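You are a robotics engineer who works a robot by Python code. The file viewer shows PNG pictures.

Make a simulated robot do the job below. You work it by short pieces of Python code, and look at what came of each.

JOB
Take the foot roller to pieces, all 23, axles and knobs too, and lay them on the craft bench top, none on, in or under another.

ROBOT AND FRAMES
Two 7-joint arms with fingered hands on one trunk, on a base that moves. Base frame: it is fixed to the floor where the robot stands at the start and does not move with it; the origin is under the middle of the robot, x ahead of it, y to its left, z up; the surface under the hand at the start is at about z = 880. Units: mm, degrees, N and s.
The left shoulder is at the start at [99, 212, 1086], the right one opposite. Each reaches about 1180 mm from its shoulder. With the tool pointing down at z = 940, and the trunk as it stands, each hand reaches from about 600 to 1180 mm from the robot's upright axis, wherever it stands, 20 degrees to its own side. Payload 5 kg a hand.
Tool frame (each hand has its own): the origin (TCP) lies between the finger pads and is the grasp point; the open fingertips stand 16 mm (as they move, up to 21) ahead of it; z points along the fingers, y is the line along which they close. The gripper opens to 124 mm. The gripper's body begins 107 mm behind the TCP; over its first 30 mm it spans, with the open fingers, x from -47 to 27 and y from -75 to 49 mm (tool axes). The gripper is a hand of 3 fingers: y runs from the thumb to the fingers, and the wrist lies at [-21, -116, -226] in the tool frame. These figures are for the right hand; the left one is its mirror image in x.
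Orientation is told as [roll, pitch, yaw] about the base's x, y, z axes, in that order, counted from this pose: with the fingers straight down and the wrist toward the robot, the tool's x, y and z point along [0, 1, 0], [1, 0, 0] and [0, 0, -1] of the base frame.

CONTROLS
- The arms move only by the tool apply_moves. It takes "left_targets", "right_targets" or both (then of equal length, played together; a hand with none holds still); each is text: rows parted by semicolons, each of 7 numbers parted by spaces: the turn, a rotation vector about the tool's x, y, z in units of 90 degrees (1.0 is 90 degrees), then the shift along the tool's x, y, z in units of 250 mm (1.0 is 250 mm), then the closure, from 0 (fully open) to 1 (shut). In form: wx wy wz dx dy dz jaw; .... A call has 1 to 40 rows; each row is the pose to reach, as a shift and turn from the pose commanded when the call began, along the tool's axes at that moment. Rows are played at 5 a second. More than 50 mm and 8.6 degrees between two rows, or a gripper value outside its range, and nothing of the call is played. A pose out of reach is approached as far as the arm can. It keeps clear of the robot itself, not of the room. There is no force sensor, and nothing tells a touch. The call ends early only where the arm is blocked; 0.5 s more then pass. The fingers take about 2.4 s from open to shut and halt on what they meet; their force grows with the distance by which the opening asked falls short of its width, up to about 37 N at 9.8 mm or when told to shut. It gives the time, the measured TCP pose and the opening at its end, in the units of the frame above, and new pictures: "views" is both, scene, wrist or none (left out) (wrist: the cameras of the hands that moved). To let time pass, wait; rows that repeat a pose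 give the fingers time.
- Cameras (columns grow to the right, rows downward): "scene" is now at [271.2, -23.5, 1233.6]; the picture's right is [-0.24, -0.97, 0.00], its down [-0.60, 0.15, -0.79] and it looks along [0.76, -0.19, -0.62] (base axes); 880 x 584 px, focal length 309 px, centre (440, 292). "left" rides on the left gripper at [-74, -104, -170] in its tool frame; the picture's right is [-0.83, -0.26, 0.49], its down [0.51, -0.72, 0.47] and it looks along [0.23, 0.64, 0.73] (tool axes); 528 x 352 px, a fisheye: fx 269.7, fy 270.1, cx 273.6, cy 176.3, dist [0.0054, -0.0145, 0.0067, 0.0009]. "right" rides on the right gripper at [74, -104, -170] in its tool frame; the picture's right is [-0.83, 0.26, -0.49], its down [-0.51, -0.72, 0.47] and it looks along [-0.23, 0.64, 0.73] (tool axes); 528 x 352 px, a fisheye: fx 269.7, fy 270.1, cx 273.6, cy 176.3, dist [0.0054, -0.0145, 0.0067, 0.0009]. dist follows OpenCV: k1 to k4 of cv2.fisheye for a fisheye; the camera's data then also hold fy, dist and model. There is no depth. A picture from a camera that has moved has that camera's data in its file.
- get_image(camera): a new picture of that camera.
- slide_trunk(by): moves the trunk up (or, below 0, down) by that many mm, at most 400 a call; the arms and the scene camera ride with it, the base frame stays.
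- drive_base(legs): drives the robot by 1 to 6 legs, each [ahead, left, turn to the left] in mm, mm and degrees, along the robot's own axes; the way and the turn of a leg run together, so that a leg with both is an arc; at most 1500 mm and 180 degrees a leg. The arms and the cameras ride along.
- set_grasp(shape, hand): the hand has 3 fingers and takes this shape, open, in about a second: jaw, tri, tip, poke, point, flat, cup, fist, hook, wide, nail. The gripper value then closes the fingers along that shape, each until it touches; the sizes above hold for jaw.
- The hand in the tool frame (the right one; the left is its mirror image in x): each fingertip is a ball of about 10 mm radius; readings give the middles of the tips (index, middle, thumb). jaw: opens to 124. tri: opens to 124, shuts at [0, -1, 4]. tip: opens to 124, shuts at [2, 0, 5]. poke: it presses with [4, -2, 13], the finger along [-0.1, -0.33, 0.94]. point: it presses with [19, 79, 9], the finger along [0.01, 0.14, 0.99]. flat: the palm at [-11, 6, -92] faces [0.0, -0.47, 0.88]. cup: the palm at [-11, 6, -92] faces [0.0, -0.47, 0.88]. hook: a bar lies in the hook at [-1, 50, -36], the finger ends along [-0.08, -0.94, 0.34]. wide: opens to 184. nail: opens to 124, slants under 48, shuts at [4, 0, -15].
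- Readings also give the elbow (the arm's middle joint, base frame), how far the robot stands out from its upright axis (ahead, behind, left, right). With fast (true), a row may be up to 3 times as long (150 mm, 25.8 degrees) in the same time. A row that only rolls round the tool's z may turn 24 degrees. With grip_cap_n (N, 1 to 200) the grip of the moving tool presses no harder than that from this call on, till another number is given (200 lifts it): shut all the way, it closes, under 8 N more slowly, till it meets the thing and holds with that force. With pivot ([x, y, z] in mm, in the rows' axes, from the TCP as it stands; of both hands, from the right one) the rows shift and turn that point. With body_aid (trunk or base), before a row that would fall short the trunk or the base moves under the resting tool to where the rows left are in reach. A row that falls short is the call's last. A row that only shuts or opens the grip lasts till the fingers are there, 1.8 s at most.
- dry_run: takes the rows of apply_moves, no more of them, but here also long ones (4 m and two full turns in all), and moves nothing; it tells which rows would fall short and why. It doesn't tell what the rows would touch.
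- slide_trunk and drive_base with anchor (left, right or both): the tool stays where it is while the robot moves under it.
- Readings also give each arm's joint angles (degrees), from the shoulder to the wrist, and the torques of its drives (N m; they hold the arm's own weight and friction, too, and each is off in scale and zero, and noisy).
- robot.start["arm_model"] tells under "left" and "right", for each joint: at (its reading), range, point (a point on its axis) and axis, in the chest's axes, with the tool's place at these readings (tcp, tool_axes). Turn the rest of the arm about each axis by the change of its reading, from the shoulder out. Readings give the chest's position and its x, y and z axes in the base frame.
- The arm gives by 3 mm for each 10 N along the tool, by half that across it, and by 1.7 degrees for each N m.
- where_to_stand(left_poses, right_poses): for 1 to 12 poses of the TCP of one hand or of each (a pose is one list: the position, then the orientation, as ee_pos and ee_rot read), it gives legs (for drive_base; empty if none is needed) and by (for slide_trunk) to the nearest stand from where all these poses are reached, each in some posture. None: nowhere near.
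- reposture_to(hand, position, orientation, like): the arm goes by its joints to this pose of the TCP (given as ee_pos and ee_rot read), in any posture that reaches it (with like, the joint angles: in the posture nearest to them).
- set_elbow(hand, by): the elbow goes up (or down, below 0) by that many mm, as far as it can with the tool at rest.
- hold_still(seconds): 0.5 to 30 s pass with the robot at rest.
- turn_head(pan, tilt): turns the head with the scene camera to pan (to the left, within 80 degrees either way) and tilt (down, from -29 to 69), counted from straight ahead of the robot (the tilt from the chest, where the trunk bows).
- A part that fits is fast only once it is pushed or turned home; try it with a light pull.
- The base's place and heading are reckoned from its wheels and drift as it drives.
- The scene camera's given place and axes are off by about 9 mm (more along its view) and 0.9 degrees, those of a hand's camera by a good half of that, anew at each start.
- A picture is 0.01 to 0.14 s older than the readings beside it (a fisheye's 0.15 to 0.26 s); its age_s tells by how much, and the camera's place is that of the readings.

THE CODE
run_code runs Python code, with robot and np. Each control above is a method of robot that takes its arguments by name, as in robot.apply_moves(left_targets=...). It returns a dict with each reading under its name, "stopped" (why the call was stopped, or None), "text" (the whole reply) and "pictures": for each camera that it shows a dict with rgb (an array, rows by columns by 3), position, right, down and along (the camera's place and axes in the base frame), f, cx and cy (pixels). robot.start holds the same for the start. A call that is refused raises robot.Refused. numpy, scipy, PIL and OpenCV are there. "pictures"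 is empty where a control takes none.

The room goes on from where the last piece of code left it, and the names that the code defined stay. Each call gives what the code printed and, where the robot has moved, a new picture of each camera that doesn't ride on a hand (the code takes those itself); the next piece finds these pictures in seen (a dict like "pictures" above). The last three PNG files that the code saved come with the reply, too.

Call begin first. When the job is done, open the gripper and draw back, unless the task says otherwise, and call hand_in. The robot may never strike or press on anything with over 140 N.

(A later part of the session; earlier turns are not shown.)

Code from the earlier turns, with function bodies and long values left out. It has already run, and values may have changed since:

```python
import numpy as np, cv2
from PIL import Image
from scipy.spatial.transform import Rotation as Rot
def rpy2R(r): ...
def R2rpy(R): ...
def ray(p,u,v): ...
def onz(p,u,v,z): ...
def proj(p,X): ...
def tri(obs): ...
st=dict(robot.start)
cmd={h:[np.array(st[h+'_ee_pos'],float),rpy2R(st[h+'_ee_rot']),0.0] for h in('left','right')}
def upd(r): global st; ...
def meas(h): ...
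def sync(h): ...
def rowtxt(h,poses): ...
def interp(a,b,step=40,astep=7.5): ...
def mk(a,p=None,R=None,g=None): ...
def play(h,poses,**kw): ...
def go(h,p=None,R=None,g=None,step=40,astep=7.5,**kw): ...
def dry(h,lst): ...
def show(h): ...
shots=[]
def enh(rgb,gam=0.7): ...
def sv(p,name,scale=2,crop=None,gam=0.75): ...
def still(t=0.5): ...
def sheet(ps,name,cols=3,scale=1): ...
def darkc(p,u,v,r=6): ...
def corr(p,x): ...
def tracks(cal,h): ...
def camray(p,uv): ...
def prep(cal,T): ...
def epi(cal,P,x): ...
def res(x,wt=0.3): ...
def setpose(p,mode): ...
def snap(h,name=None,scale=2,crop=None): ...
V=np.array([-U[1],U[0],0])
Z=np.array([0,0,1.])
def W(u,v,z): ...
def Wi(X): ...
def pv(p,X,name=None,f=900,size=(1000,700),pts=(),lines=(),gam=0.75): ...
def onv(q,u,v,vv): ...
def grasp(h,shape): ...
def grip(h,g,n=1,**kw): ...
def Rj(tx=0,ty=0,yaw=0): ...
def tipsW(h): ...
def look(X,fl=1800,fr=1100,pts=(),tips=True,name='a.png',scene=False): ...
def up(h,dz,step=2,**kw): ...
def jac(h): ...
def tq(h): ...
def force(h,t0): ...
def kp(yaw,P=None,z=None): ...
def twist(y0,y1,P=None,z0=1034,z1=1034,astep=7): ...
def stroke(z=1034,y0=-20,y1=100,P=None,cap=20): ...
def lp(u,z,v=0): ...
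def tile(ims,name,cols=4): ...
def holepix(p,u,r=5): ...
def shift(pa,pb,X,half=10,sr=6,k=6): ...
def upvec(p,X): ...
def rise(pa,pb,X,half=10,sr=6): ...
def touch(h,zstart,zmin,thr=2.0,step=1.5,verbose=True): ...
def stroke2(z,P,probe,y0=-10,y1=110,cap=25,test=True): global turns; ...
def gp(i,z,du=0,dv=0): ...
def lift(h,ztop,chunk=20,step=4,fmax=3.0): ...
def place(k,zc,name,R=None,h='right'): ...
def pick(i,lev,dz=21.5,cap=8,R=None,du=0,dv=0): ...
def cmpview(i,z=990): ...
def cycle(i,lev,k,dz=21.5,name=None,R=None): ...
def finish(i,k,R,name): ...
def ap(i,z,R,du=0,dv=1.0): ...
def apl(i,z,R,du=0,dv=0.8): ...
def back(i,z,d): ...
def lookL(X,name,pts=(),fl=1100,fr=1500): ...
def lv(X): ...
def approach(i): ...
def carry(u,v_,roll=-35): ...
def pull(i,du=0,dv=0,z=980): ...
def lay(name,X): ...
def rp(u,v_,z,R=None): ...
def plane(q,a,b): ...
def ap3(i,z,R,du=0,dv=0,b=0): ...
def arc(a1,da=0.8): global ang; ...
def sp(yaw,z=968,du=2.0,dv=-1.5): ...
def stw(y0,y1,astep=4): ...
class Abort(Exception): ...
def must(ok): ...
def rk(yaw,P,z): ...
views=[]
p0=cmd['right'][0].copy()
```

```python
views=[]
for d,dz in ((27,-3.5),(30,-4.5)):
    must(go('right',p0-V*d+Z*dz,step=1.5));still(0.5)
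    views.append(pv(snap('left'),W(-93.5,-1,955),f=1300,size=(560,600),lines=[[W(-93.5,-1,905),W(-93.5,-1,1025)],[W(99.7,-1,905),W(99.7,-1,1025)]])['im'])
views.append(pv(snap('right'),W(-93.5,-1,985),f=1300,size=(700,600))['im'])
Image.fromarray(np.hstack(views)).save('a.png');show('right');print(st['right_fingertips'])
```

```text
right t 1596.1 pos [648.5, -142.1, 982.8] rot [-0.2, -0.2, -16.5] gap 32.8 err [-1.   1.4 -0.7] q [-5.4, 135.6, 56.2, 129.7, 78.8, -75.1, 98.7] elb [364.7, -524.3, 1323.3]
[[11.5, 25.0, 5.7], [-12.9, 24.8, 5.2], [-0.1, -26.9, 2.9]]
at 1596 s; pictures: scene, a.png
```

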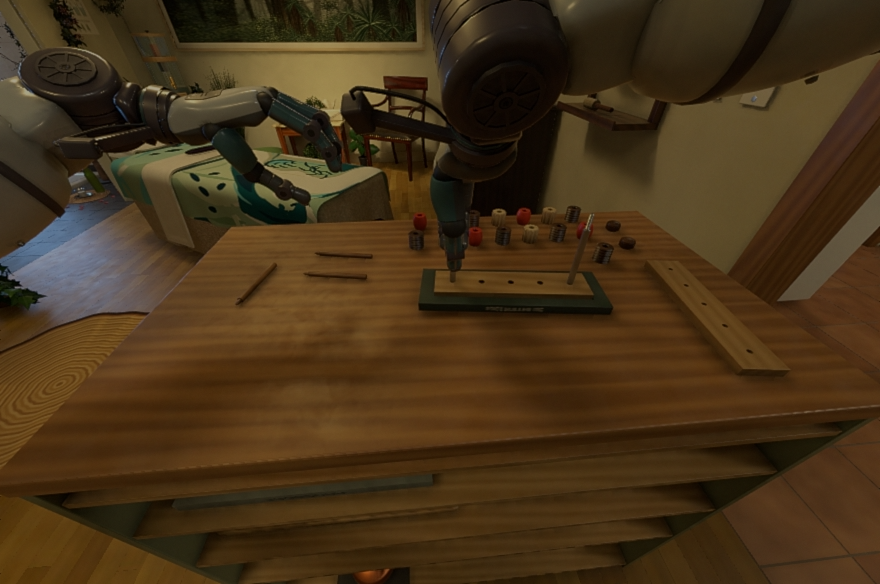

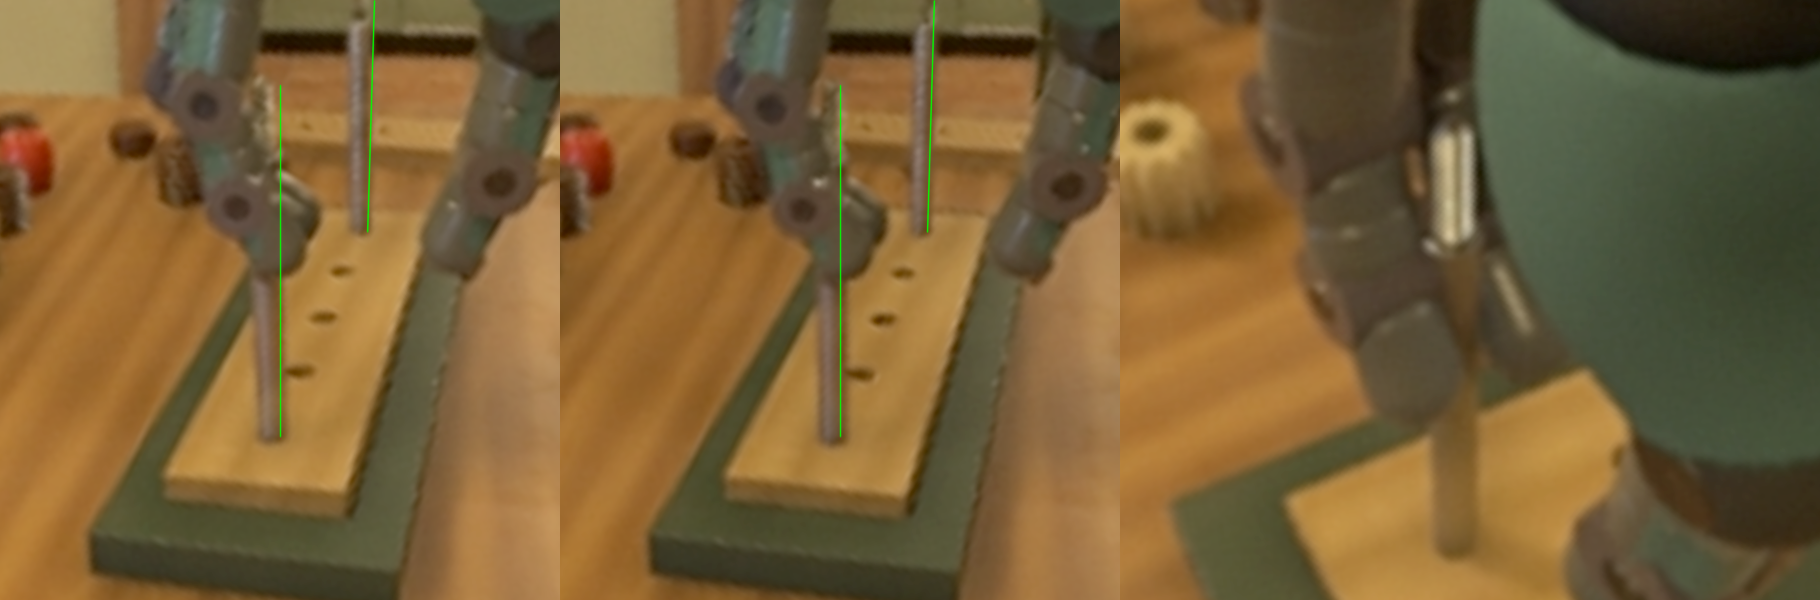

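```python
pm,Rm=meas('right');Xrod=W(-93.5,1.5,985)
piv=Xrod-(pm-cmd['right'][0])   # in my command frame
pb,Rb,gb=cmd['right'][0].copy(),cmd['right'][1].copy(),cmd['right'][2]
def about(a,dz):
    Rz=Rot.from_euler('z',a,degrees=True).as_matrix()
    return (piv+Rz@(pb-piv)+Z*dz,Rz@Rb,gb)
ref=snap('left');Xc=W(-122,-15,903)
dz=0;views=[]
for k in range(2):
    ps=[]
    for a in (6,12,18,24,30,24,18,12,6,0):
        dz+=0.25;ps.append(about(a,dz))
    must(play('right',ps));still(0.5)
    l=snap('left');print(dz,'rail end rise',rise(ref,l,Xc))
    views.append(pv(l,W(-93.5,-1,955),f=1300,size=(560,600))['im'])
Image.fromarray(np.hstack(views)).save('a.png');show('right')
```

```text
2.5 rail end rise 0.0
5.0 rail end rise 0.9527801553567298
right t 1602.1 pos [648.4, -142.3, 987.4] rot [-0.1, 0.4, -16.7] gap 32.9 err [-1.1  1.2 -1.1] q [-5.5, 135.4, 56.8, 129.4, 79.7, -75.6, 98.2] elb [361.6, -521.9, 1321.7]
at 1602 s; pictures: scene, a.png
```

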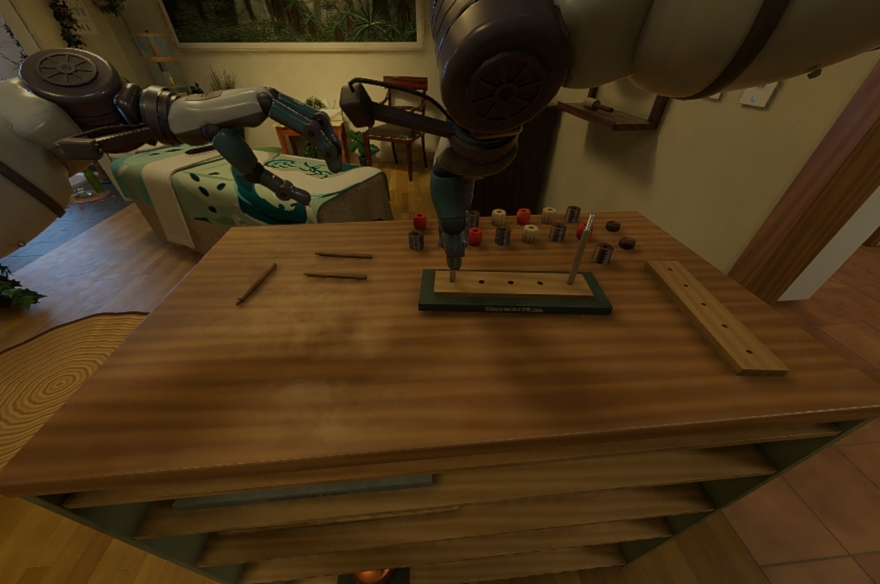

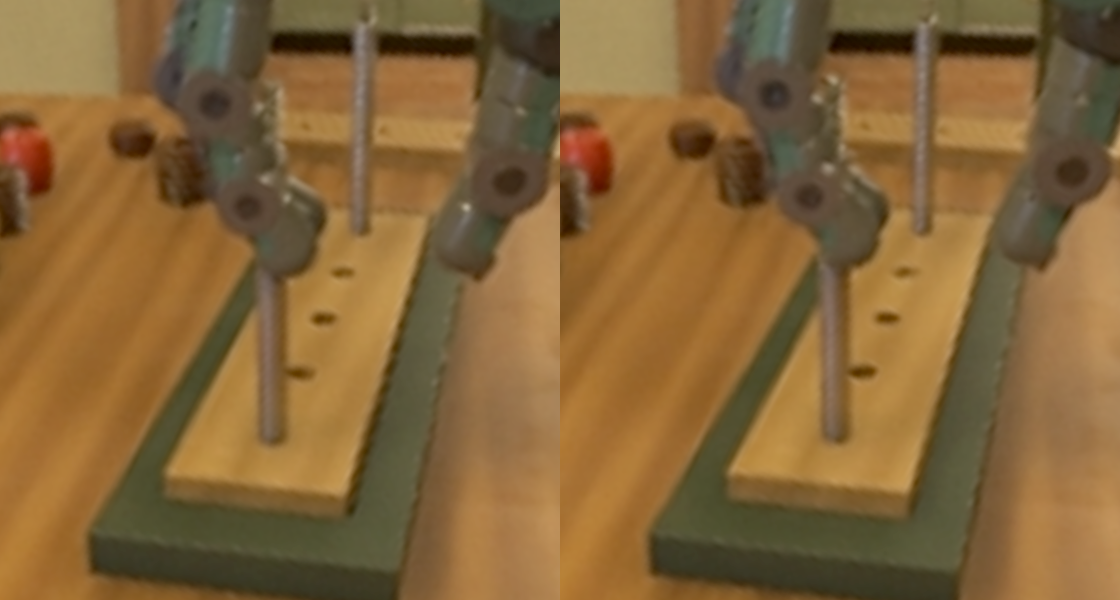

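```python
ims=[]
for p in (ref,shots[-2],shots[-1]):
    a=pv(p,W(-93.5,1.5,1005),f=3500,size=(500,500),pts=[W(-93.5,1.5,1025),W(-93.5,1.5,1002)])['im']
    b=pv(p,W(-105,0,905),f=3000,size=(500,400),pts=[W(-93.5,1.5,905)])['im']
    ims.append(np.vstack([a,b]))
r_=snap('right')
ims.append(pv(r_,W(-93.5,1.5,990),f=2000,size=(600,900),pts=[W(-93.5,1.5,1025),W(-93.5,1.5,1002),W(-93.5,1.5,905)])['im'])
Image.fromarray(np.hstack(ims)).save('a.png')
```

```text
at 1602 s; pictures: none, as the robot has not moved
```

View a.png

```text
The path a.png is not an absolute path, it should start with `/`. Maybe you meant /a.png?
```

```python
Image.fromarray(np.hstack(ims)).save('c.png');import os;print(os.getcwd())
```

```text
/workdir/runs/start0
at 1602 s; pictures: none, as the robot has not moved
```

View /workdir/runs/start0/c.png

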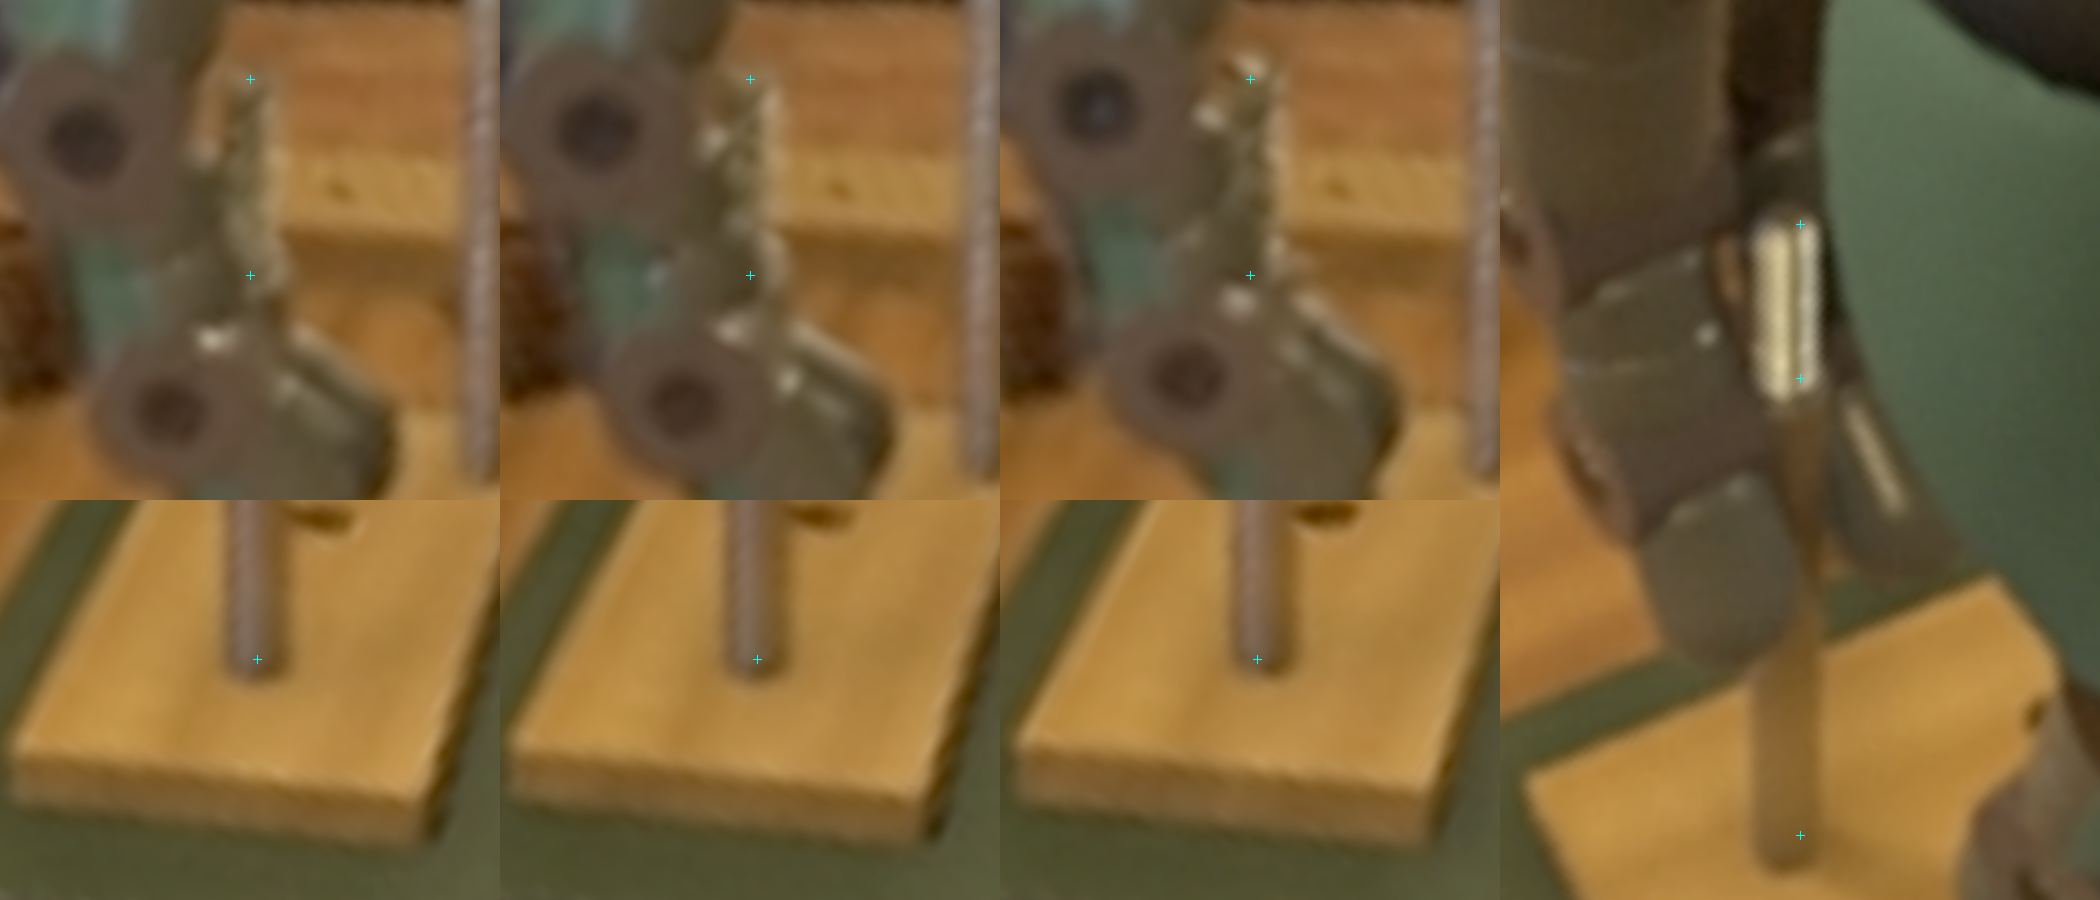

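```python
views=[]
for k in range(8):
    ps=[]
    for a in (6,12,18,24,30,24,18,12,6,0):
        dz+=0.25;ps.append(about(a,dz))
    must(play('right',ps));still(0.5)
    l=snap('left');rr=rise(ref,l,Xc);print(dz,'rail end rise',round(rr,1))
    if k%2 or rr>2.5: views.append(pv(l,W(-93.5,-1,970),f=1400,size=(480,700),pts=[W(-93.5,1.5,1025)])['im'])
    if rr>2.5: break
Image.fromarray(np.hstack(views[-4:])).save('a.png');show('right')
```

```text
7.5 rail end rise 1.6
10.0 rail end rise 1.7
12.5 rail end rise 2.3
15.0 rail end rise 2.8
right t 1614.2 pos [647.9, -142.1, 997.8] rot [-0.3, 0.3, -16.6] gap 32.8 err [-1.6  1.4 -0.7] q [-4.4, 135.5, 56.9, 128.8, 81.0, -75.8, 97.2] elb [358.2, -523.1, 1328.4]
at 1614 s; pictures: scene, a.png
```

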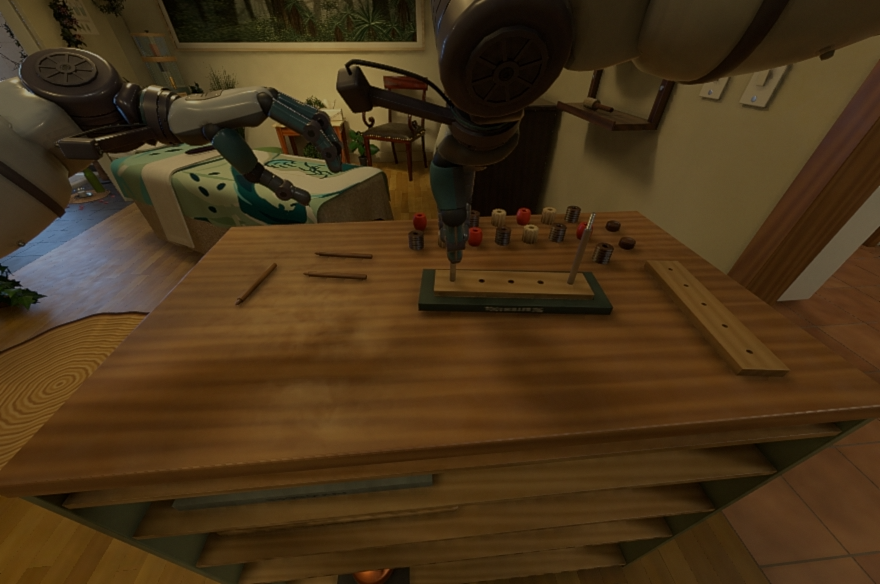

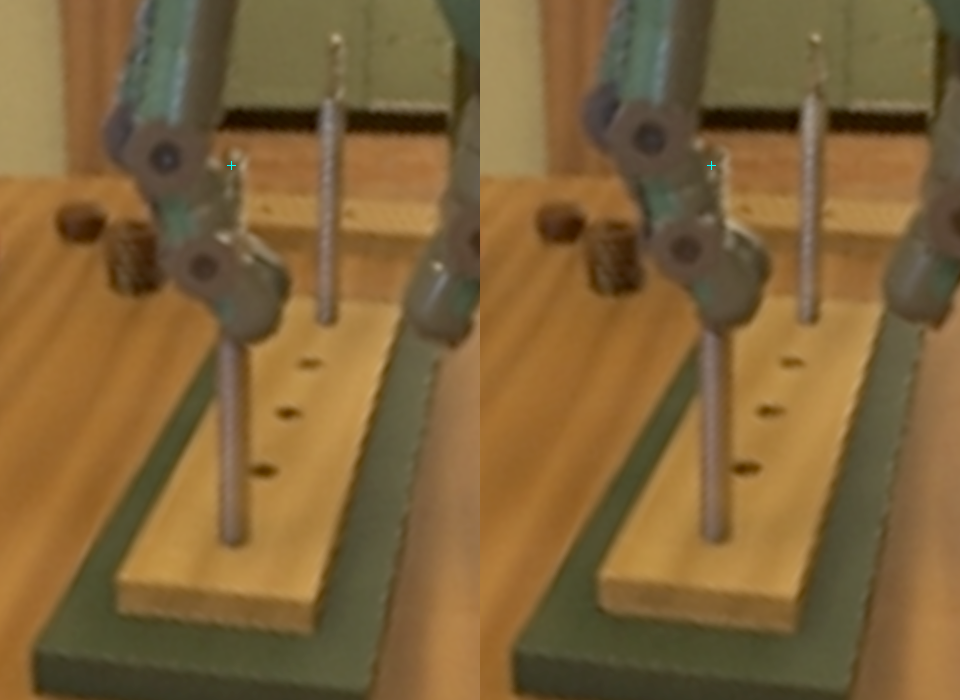

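```python
views=[]
for k in range(10):
    ps=[]
    for a in (7,14,21,28,35,28,21,14,7,0):
        dz+=0.15;ps.append(about(a,dz))
    must(play('right',ps));still(0.5)
    l=snap('left');rr=rise(ref,l,Xc);print(round(dz,1),'rail end rise',round(rr,1))
    views.append(pv(l,W(-93.5,-1,970),f=1400,size=(480,700),pts=[W(-93.5,1.5,1025)])['im'])
    if rr>4 or rr<0.5: break
Image.fromarray(np.hstack(views[-3:])).save('a.png');show('right')
```

```text
16.5 rail end rise 2.7
18.0 rail end rise 1.1
19.5 rail end rise 0.4
right t 1623.2 pos [647.8, -141.8, 1002.6] rot [0.1, -0.1, -16.7] gap 33.8 err [-1.7  1.7 -0.4] q [-3.9, 135.5, 56.9, 128.9, 81.0, -75.6, 97.3] elb [355.2, -519.5, 1331.6]
at 1623 s; pictures: scene, a.png
```

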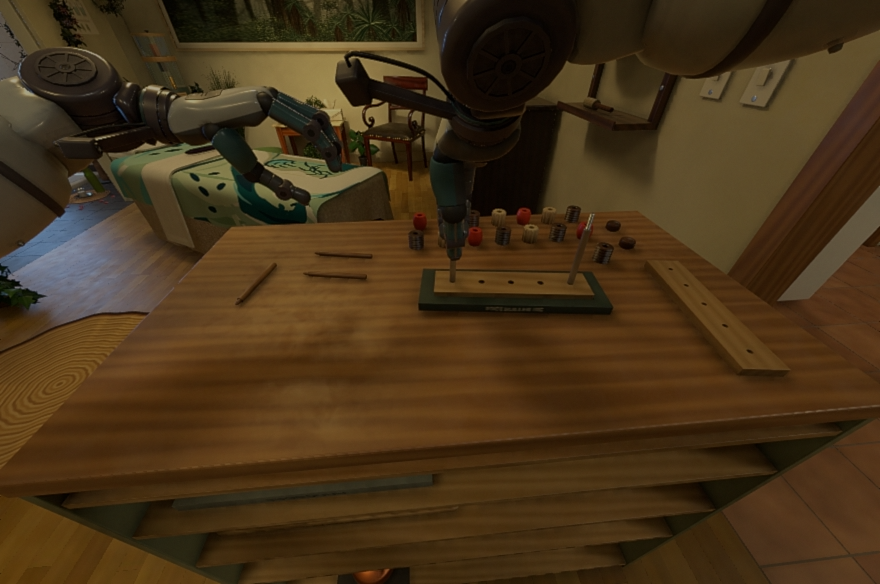

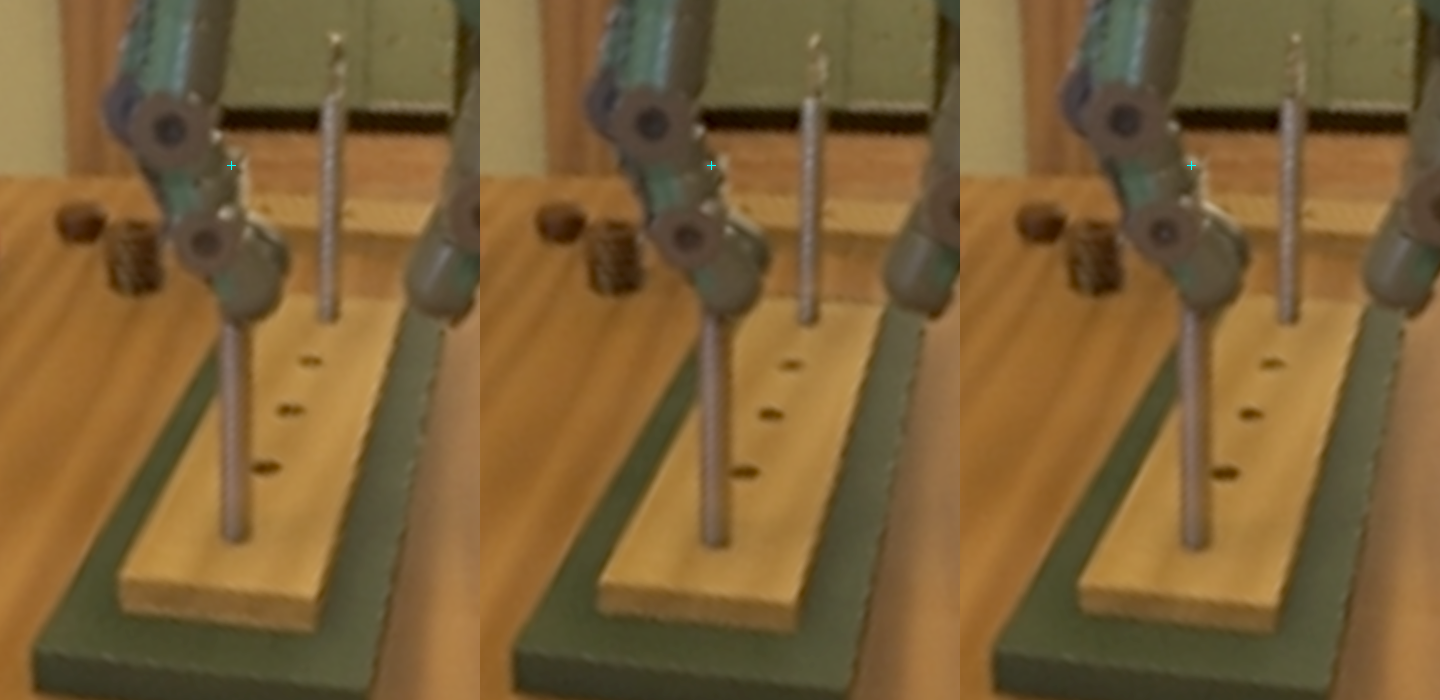

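```python
views=[]
for k in range(3):
    ps=[]
    for a in (7,14,21,28,21,14,7,0):
        dz+=0.4;ps.append(about(a,dz))
    must(play('right',ps));still(0.5)
    l=snap('left');rr=rise(ref,l,Xc);print(round(dz,1),'rail end rise',round(rr,1))
    assert rr<3
for k in range(3):
    must(up('right',8,2));still(0.5);l=snap('left');rr=rise(ref,l,Xc);print('rail end rise',round(rr,1));assert rr<3
must(up('right',35,12));still(0.5)
l=snap('left')
# the picture from before the grip, same camera pose
old=[p for p in shots[403:] if p['cam']=='left'][0]
ims=[pv(p,W(-93.5,1.5,965),f=1700,size=(600,900),pts=[W(-93.5,1.5,1025),W(-93.5,1.5,1002),W(-93.5,1.5,905)])['im'] for p in (old,l)]
ims.append(pv(snap('right'),W(-93.5,1.5,965),f=1400,size=(700,900),pts=[W(-93.5,1.5,1025),W(-93.5,1.5,1002),W(-93.5,1.5,905)])['im'])
Image.fromarray(np.hstack(ims)).save('a.png');show('right')
```

```text
22.7 rail end rise 1.9
25.9 rail end rise 0.0
29.1 rail end rise 0.0
rail end rise 0.0
rail end rise 0.0
rail end rise 0.0
right t 1637.5 pos [648.3, -141.8, 1072.0] rot [0.0, 0.2, -16.5] gap 31.8 err [-1.2  1.7  0.4] q [0.8, 135.7, 59.7, 124.7, 88.7, -78.2, 90.9] elb [332.7, -520.5, 1354.3]
at 1637 s; pictures: scene, a.png
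```

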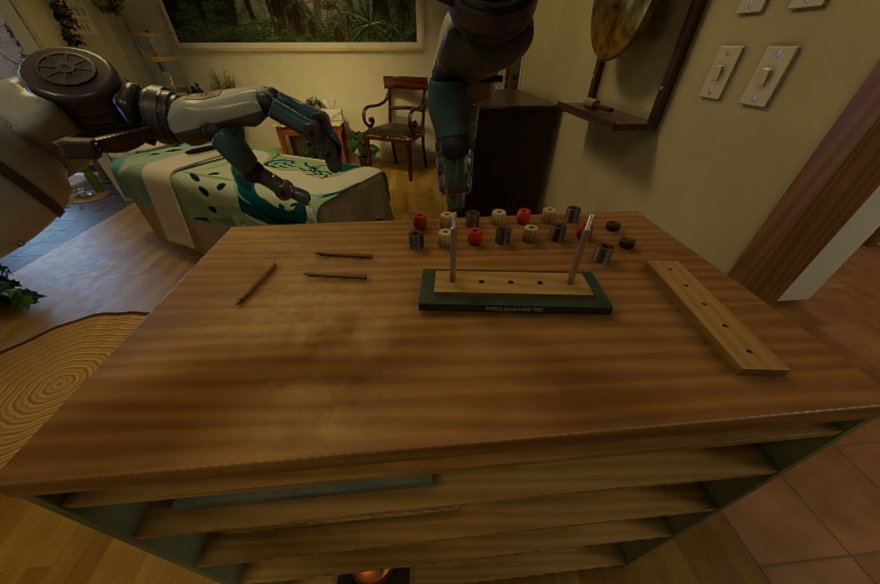

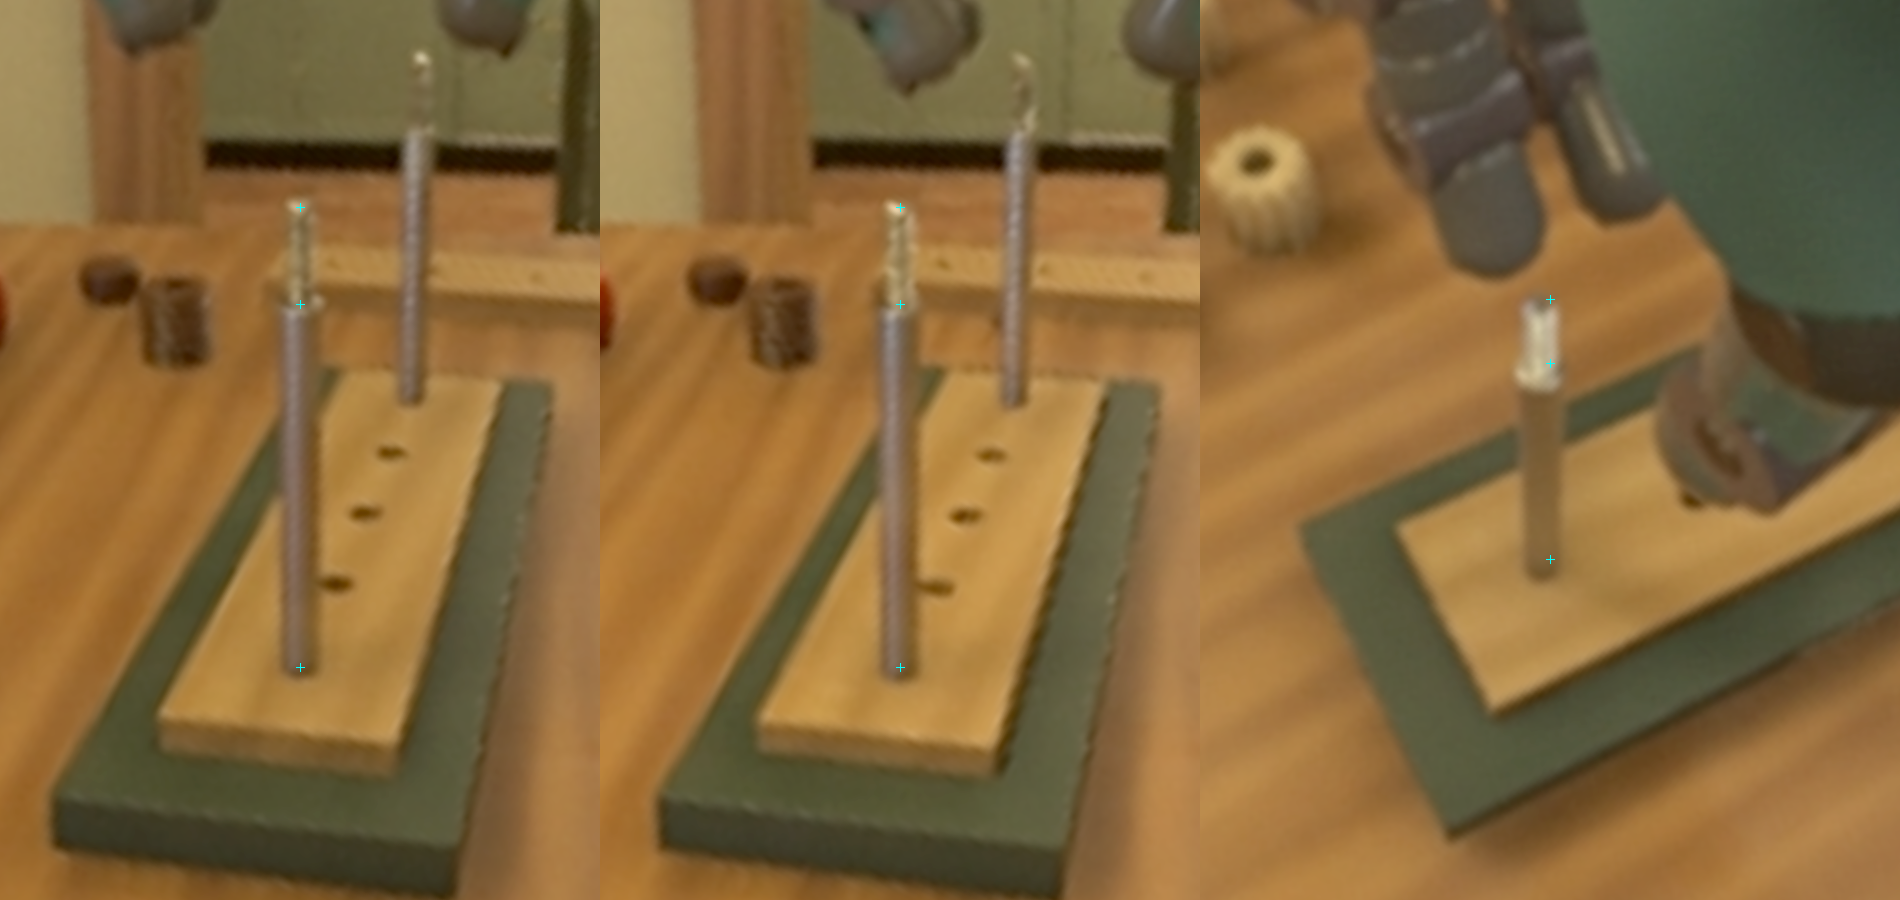

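```python
grasp('right','tip');grip('right',0.72,2,grip_cap_n=12)
print(st['right_fingertips'])
ERR=np.array([-1.3,1.6,-0.3])  # measured minus commanded, right
def tp(X,yaw,z):
    R=Rj(yaw=yaw);Q=np.array(X,float).copy();Q[2]=z
    return Q-R@np.array([1.0,-0.5,4])-ERR,R
XL=W(-95,1.0,0)
p,R=tp(XL,0,1060);must(go('right',p,R,step=15))
p,R=tp(XL,0,984);must(go('right',p,R,step=10));still();show('right');print(st['right_fingertips'])
X=W(-95,1,990)
l,r_=look(X,fl=1800,fr=1500,pts=[W(-95,1,1002),W(-95,1,1025)])
```

```text
[[0.6, 27.1, 5.0], [-13.5, -4.2, -57.2], [0.2, -27.3, 3.7]]
right t 1644.5 pos [679.2, -153.7, 989.8] rot [0.0, 0.2, -16.5] gap 32.7 err [-0.6  1.1  1.5] q [-6.3, 135.4, 55.5, 125.6, 78.8, -73.6, 94.9] elb [364.3, -524.1, 1317.9]
[[0.6, 27.1, 5.0], [-13.5, -4.2, -57.2], [0.2, -27.3, 3.7]]
at 1645 s; pictures: scene, a.png
```

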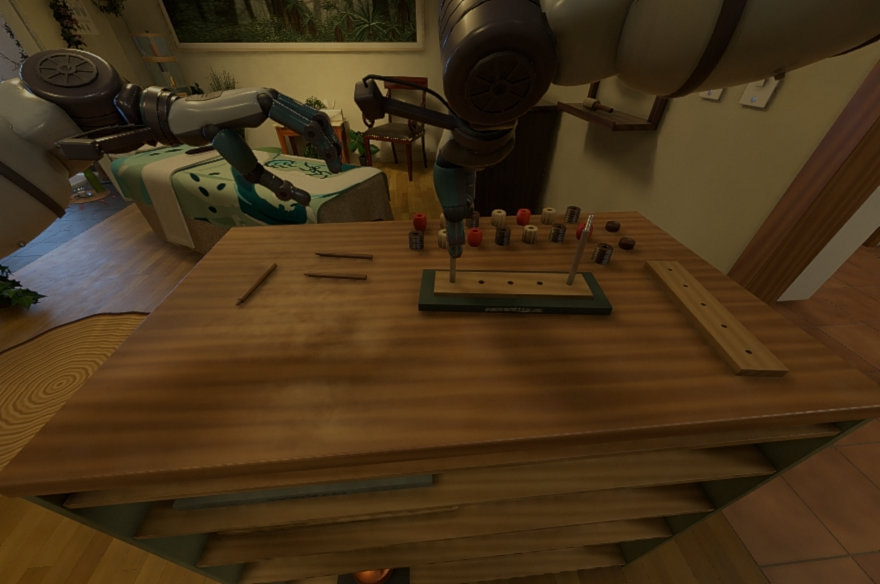

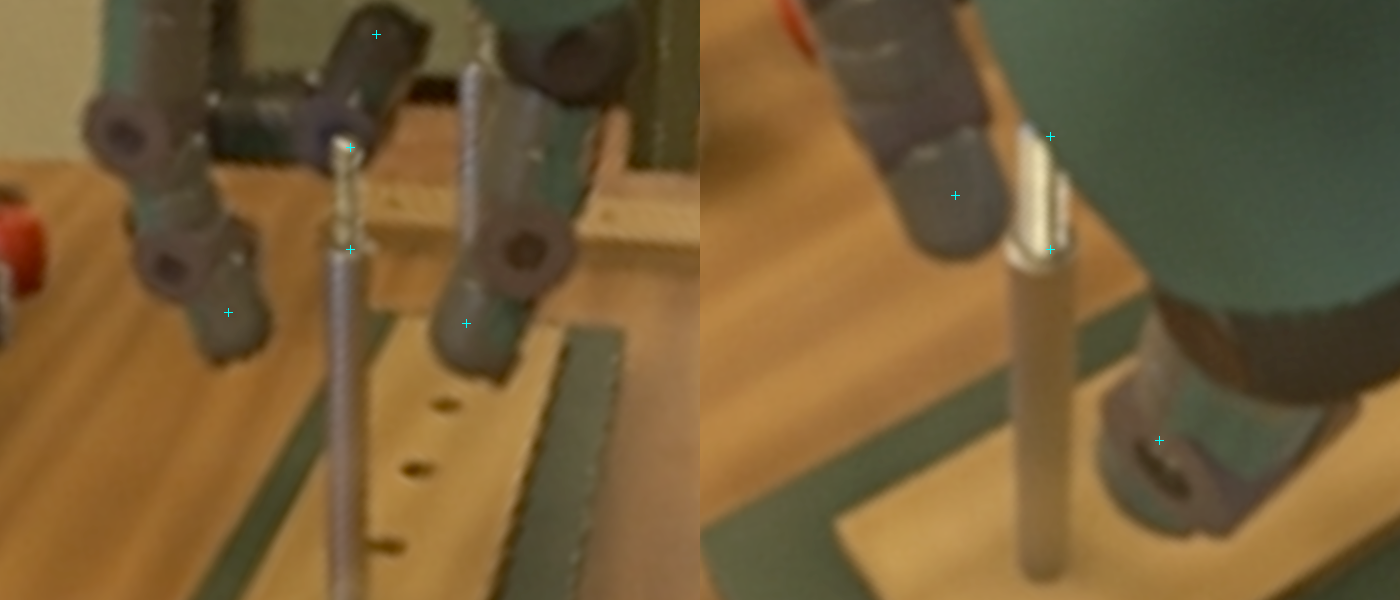

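```python
qr=pv(r_,X,f=1500,size=(700,600));ql=pv(l,X,f=1800,size=(700,600))
T,e=tri([(ql,347,250),(qr,341,250)]);print(Wi(T),e,Wi(onz(qr,341,250,1002)))
pm,Rm=r_['tool'];print('in tool',Rm.T@(T-pm))
```

```text
[ -96.2    1.4 1002.1] [0. 0.] [ -96.1    1.5 1002. ]
in tool [  2.5  -0.9 -12.3]
at 1645 s; pictures: none, as the robot has not moved
```

```python
def wrench(h,t0):
    J,_=jac(h);w=np.array([1,1,1,1.5,6,6,6]);return np.linalg.lstsq(J*w[:,None],(tq(h)-t0)*w,rcond=None)[0]
XL=W(-96.2,1.0,0)
ERR=np.array([-1.0,1.4,0.3])
def stroke(Xr,y0,y1,z0,z1,seg=20,log=None):
    n=int(np.ceil(abs(y1-y0)/5));ps=[tp(Xr,y0+(y1-y0)*i/n,z0+(z1-z0)*i/n)+(cmd['right'][2],) for i in range(1,n+1)]
    k=max(1,seg//5)
    for i in range(0,n,k):
        must(play('right',ps[i:i+k]))
        if log is not None:
            log.append((st['right_finger_gap'],st['right_fingertips'][0][0],st['right_fingertips'][2][0],tq('right')[4:].tolist()))
            if cmd['right'][2]>0.95 and st['right_finger_gap']<3: print('lost');return False
    return True
p,R=tp(XL,-10,984);must(go('right',p,R,step=10));still()
base=snap('left')
must(grip('right',1.0,4,grip_cap_n=12));still();print(st['right_finger_gap'],st['right_fingertips'])
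v=[pv(snap('left'),W(-96,1,965),f=1500,size=(480,800))['im']]
lg=[];ok=stroke(XL,-10,50,984,984.3,log=lg)
for x in lg: print(x)
v.append(pv(snap('left'),W(-96,1,965),f=1500,size=(480,800))['im']);v.append(pv(snap('right'),W(-96,1,985),f=1500,size=(700,800))['im'])
Image.fromarray(np.hstack(v)).save('a.png');show('right')
```

```text
5.0 [[2.3, 11.9, 5.5], [-13.3, -3.0, -70.1], [-0.4, -12.2, 4.5]]
(5.2, 2.3, 0.6, [-1.29, 0.66, -0.03])
(4.6, 2.0, 0.8, [-1.2, 0.65, -0.1])
(3.4, 3.1, 0.8, [-0.74, 1.17, -0.12])
right t 1652.5 pos [677.5, -150.5, 988.5] rot [0.0, 0.1, 33.4] gap 3.4 err [-3.1  2.4  0.5] q [-10.8, 124.1, 58.7, 121.6, 92.8, -50.4, 32.7] elb [333.8, -589.2, 1252.9]
at 1652 s; pictures: scene, a.png
```

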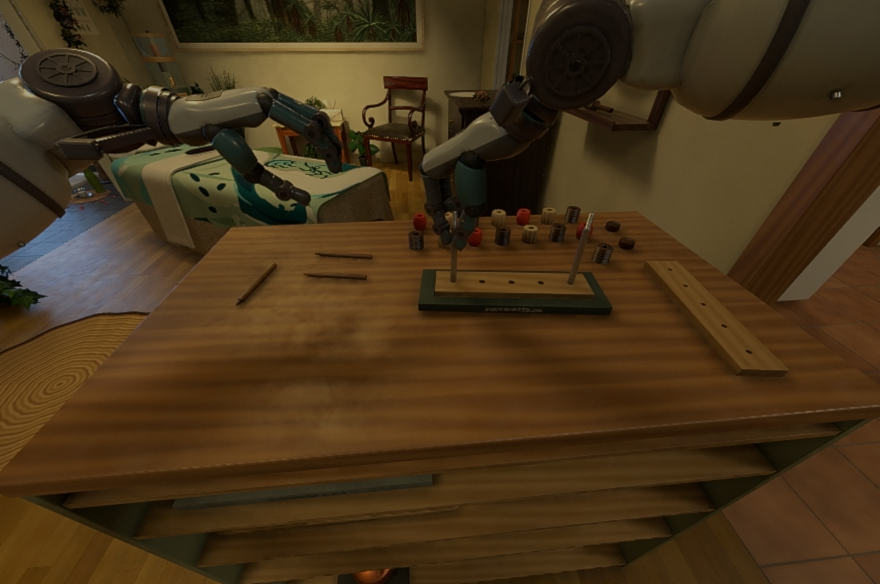

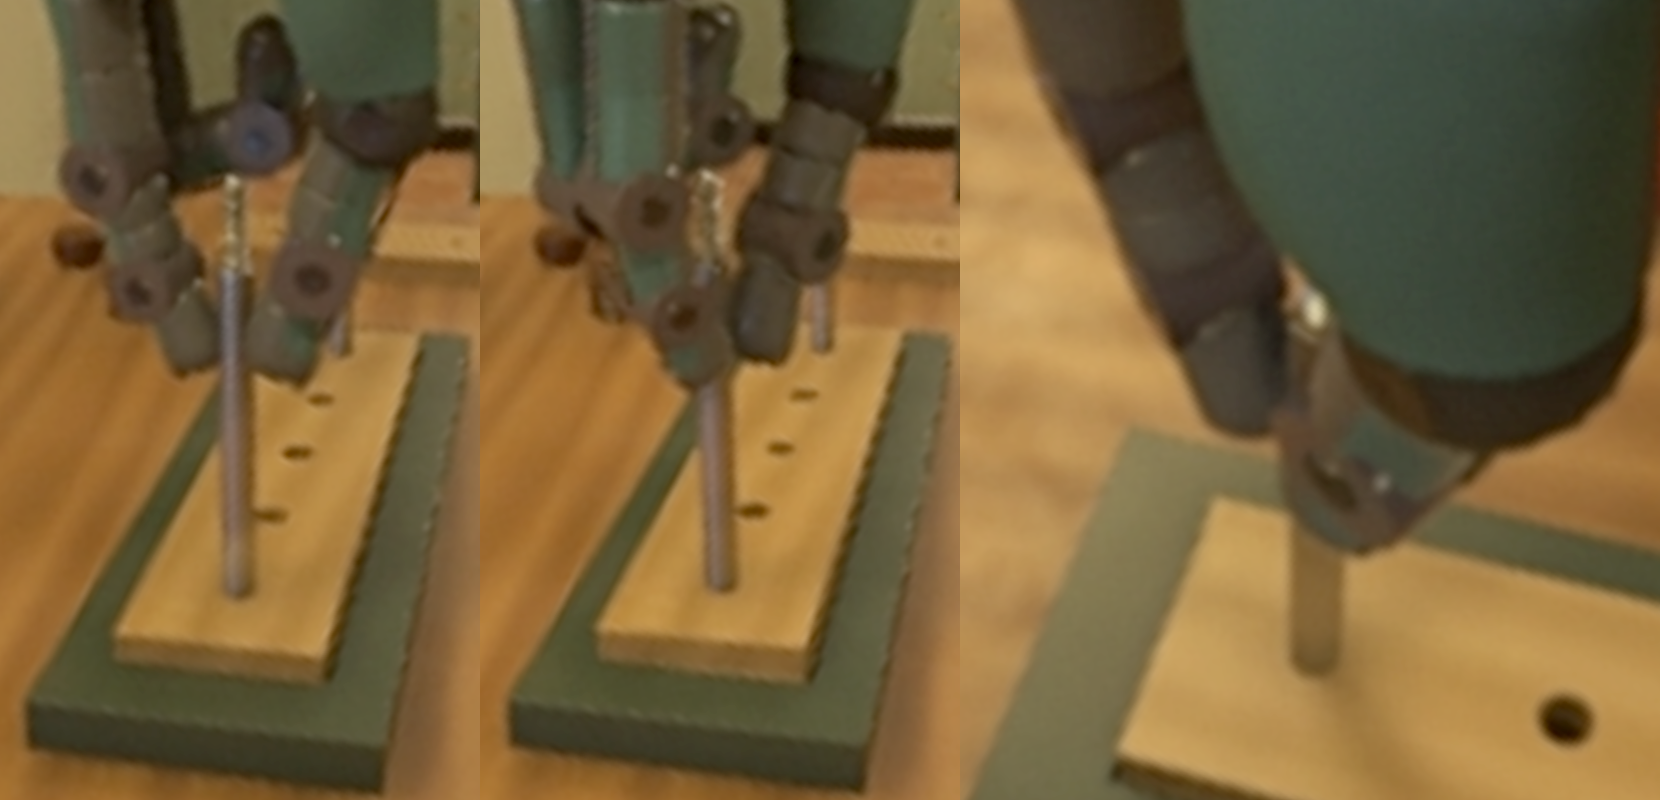

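```python
def release(g=0.84):
    grip('right',1.0,2,grip_cap_n=4);grip('right',0.92,2);grip('right',g,2)
release()
def ratchet(Xr,n,y0,y1,z=984,cap=12):
    for k in range(n):
        p,R=tp(Xr,y0,z);must(go('right',p,R,step=10,astep=8));still()
        must(grip('right',1.0,3,grip_cap_n=cap));g0=st['right_finger_gap'];t0=tq('right')
        lg=[];ok=stroke(Xr,y0,y1,z,z,seg=25,log=lg)
        print(k,'gap',g0,[x[0] for x in lg],'j7',t0[6],[x[3][2] for x in lg],'err',meas('right')[0]-cmd['right'][0])
        release()
        if not ok: break
ratchet(XL,8,-10,40)
p,R=tp(XL,-10,984);must(go('right',p,R,0.72,step=10,astep=8));still(1)
l=snap('left')
print('stud',rise(base,l,W(-96,1,1004),half=7),'rail',rise(base,l,W(-122,-15,903)))
Image.fromarray(np.hstack([pv(p,W(-96,1,965),f=1900,size=(600,900),pts=[W(-96,1,1002),W(-96,1,905)])['im'] for p in (base,l)])).save('a.png')
```

```text
lost
0 gap 4.9 [5.0, 2.6] j7 -0.12 [-0.12, -0.31] err [-2.6  3.8  0. ]
stud -0.4663826766036899 rail 0.8028017997590833
at 1669 s; pictures: scene, a.png
```

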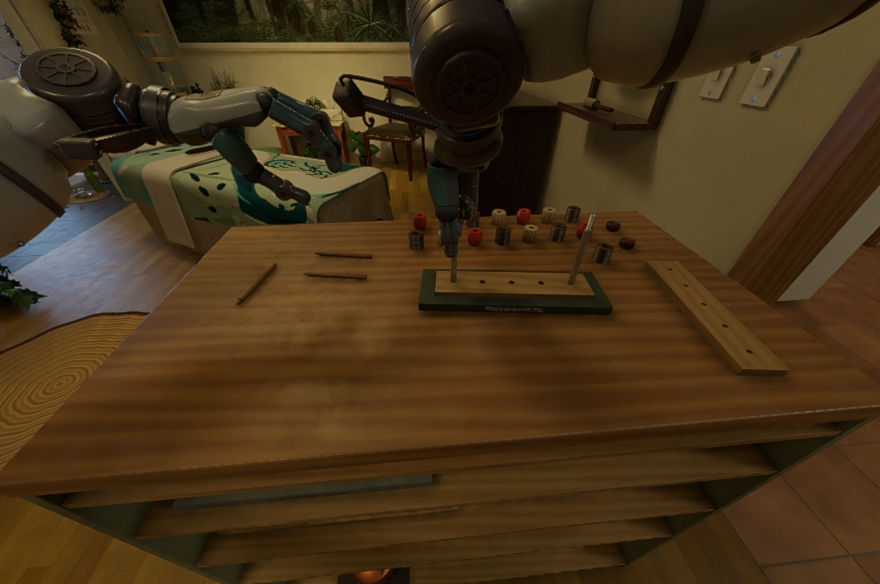

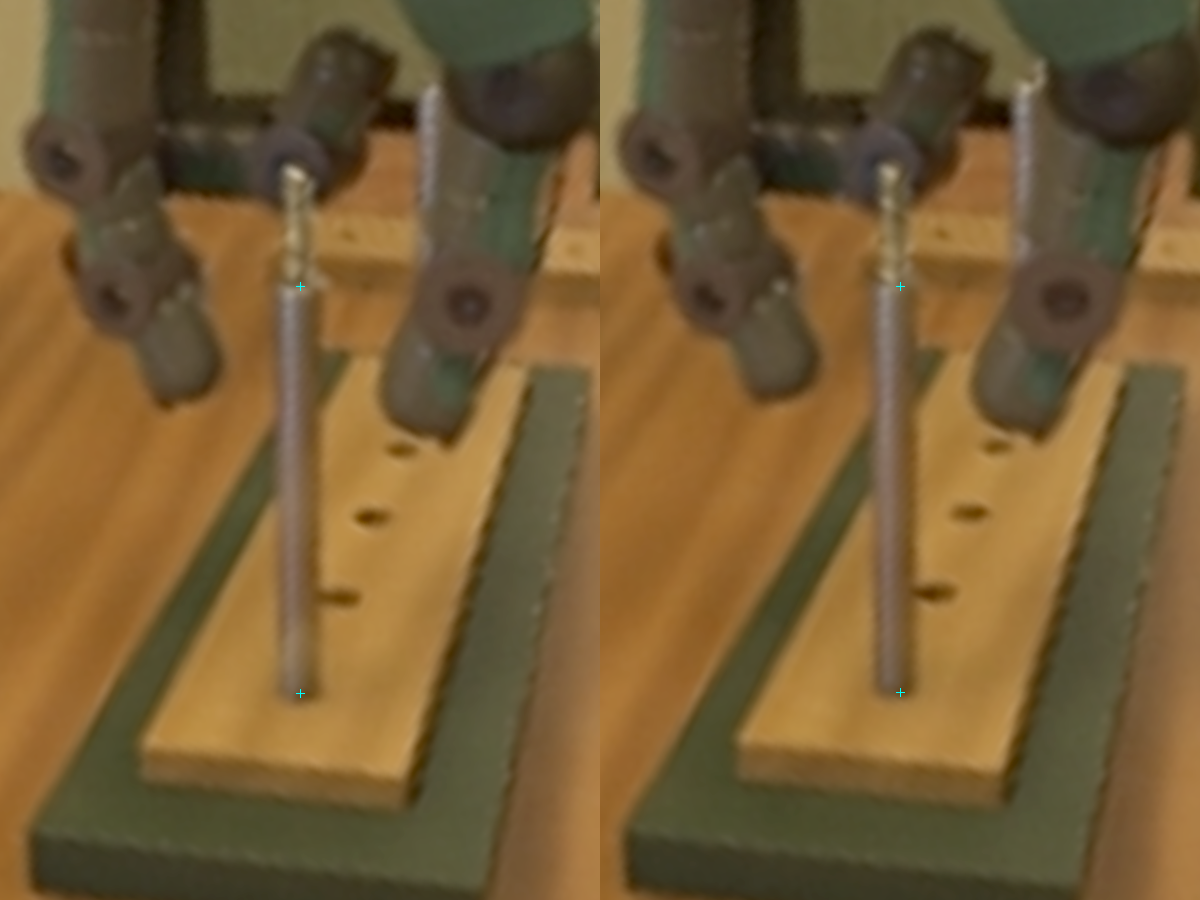

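```python
XL=W(-95.5,1.3,0);ERR=np.array([-1.6,2.0,0.3])
ratchet(XL,16,-10,15,cap=13)
p,R=tp(XL,-10,984);must(go('right',p,R,0.72,step=10,astep=8));still(1)
l=snap('left')
print('stud',rise(base,l,W(-96,1,1004),half=7),'rail',rise(base,l,W(-122,-15,903)))
Image.fromarray(np.hstack([pv(p,W(-96,1,965),f=1900,size=(600,900),pts=[W(-96,1,1002),W(-96,1,905)])['im'] for p in (base,l)])).save('a.png')
```

```text
0 gap 3.6 [3.7] j7 -0.16 [-0.31] err [-2.6  2.9 -1.6]
1 gap 8.1 [7.7] j7 -0.09 [-0.11] err [-2.5  1.6  0.4]
2 gap 6.0 [5.6] j7 -0.1 [-0.12] err [-0.3  1.2  1.4]
3 gap 5.0 [4.1] j7 -0.09 [-0.05] err [-0.9  1.  -0.1]
4 gap 8.8 [9.1] j7 -0.07 [-0.04] err [-2.3  1.9 -0.9]
5 gap 3.4 [3.6] j7 -0.13 [-0.07] err [-1.7  0.7 -0.3]
6 gap 7.1 [7.1] j7 -0.09 [-0.07] err [-1.6  2.4 -0.6]
7 gap 6.7 [6.7] j7 -0.08 [0.01] err [-0.9  1.9 -0.7]
8 gap 3.7 [3.9] j7 -0.08 [-0.06] err [-2.2  0.8  0.4]
9 gap 3.7 [3.9] j7 -0.09 [-0.15] err [-1.6  1.6  0.5]
lost
10 gap 2.3 [2.1] j7 -0.08 [-0.14] err [-1.5  0.8 -1.2]
stud -0.024530888334845773 rail 0.27923567098841207
at 1764 s; pictures: scene, a.png
```

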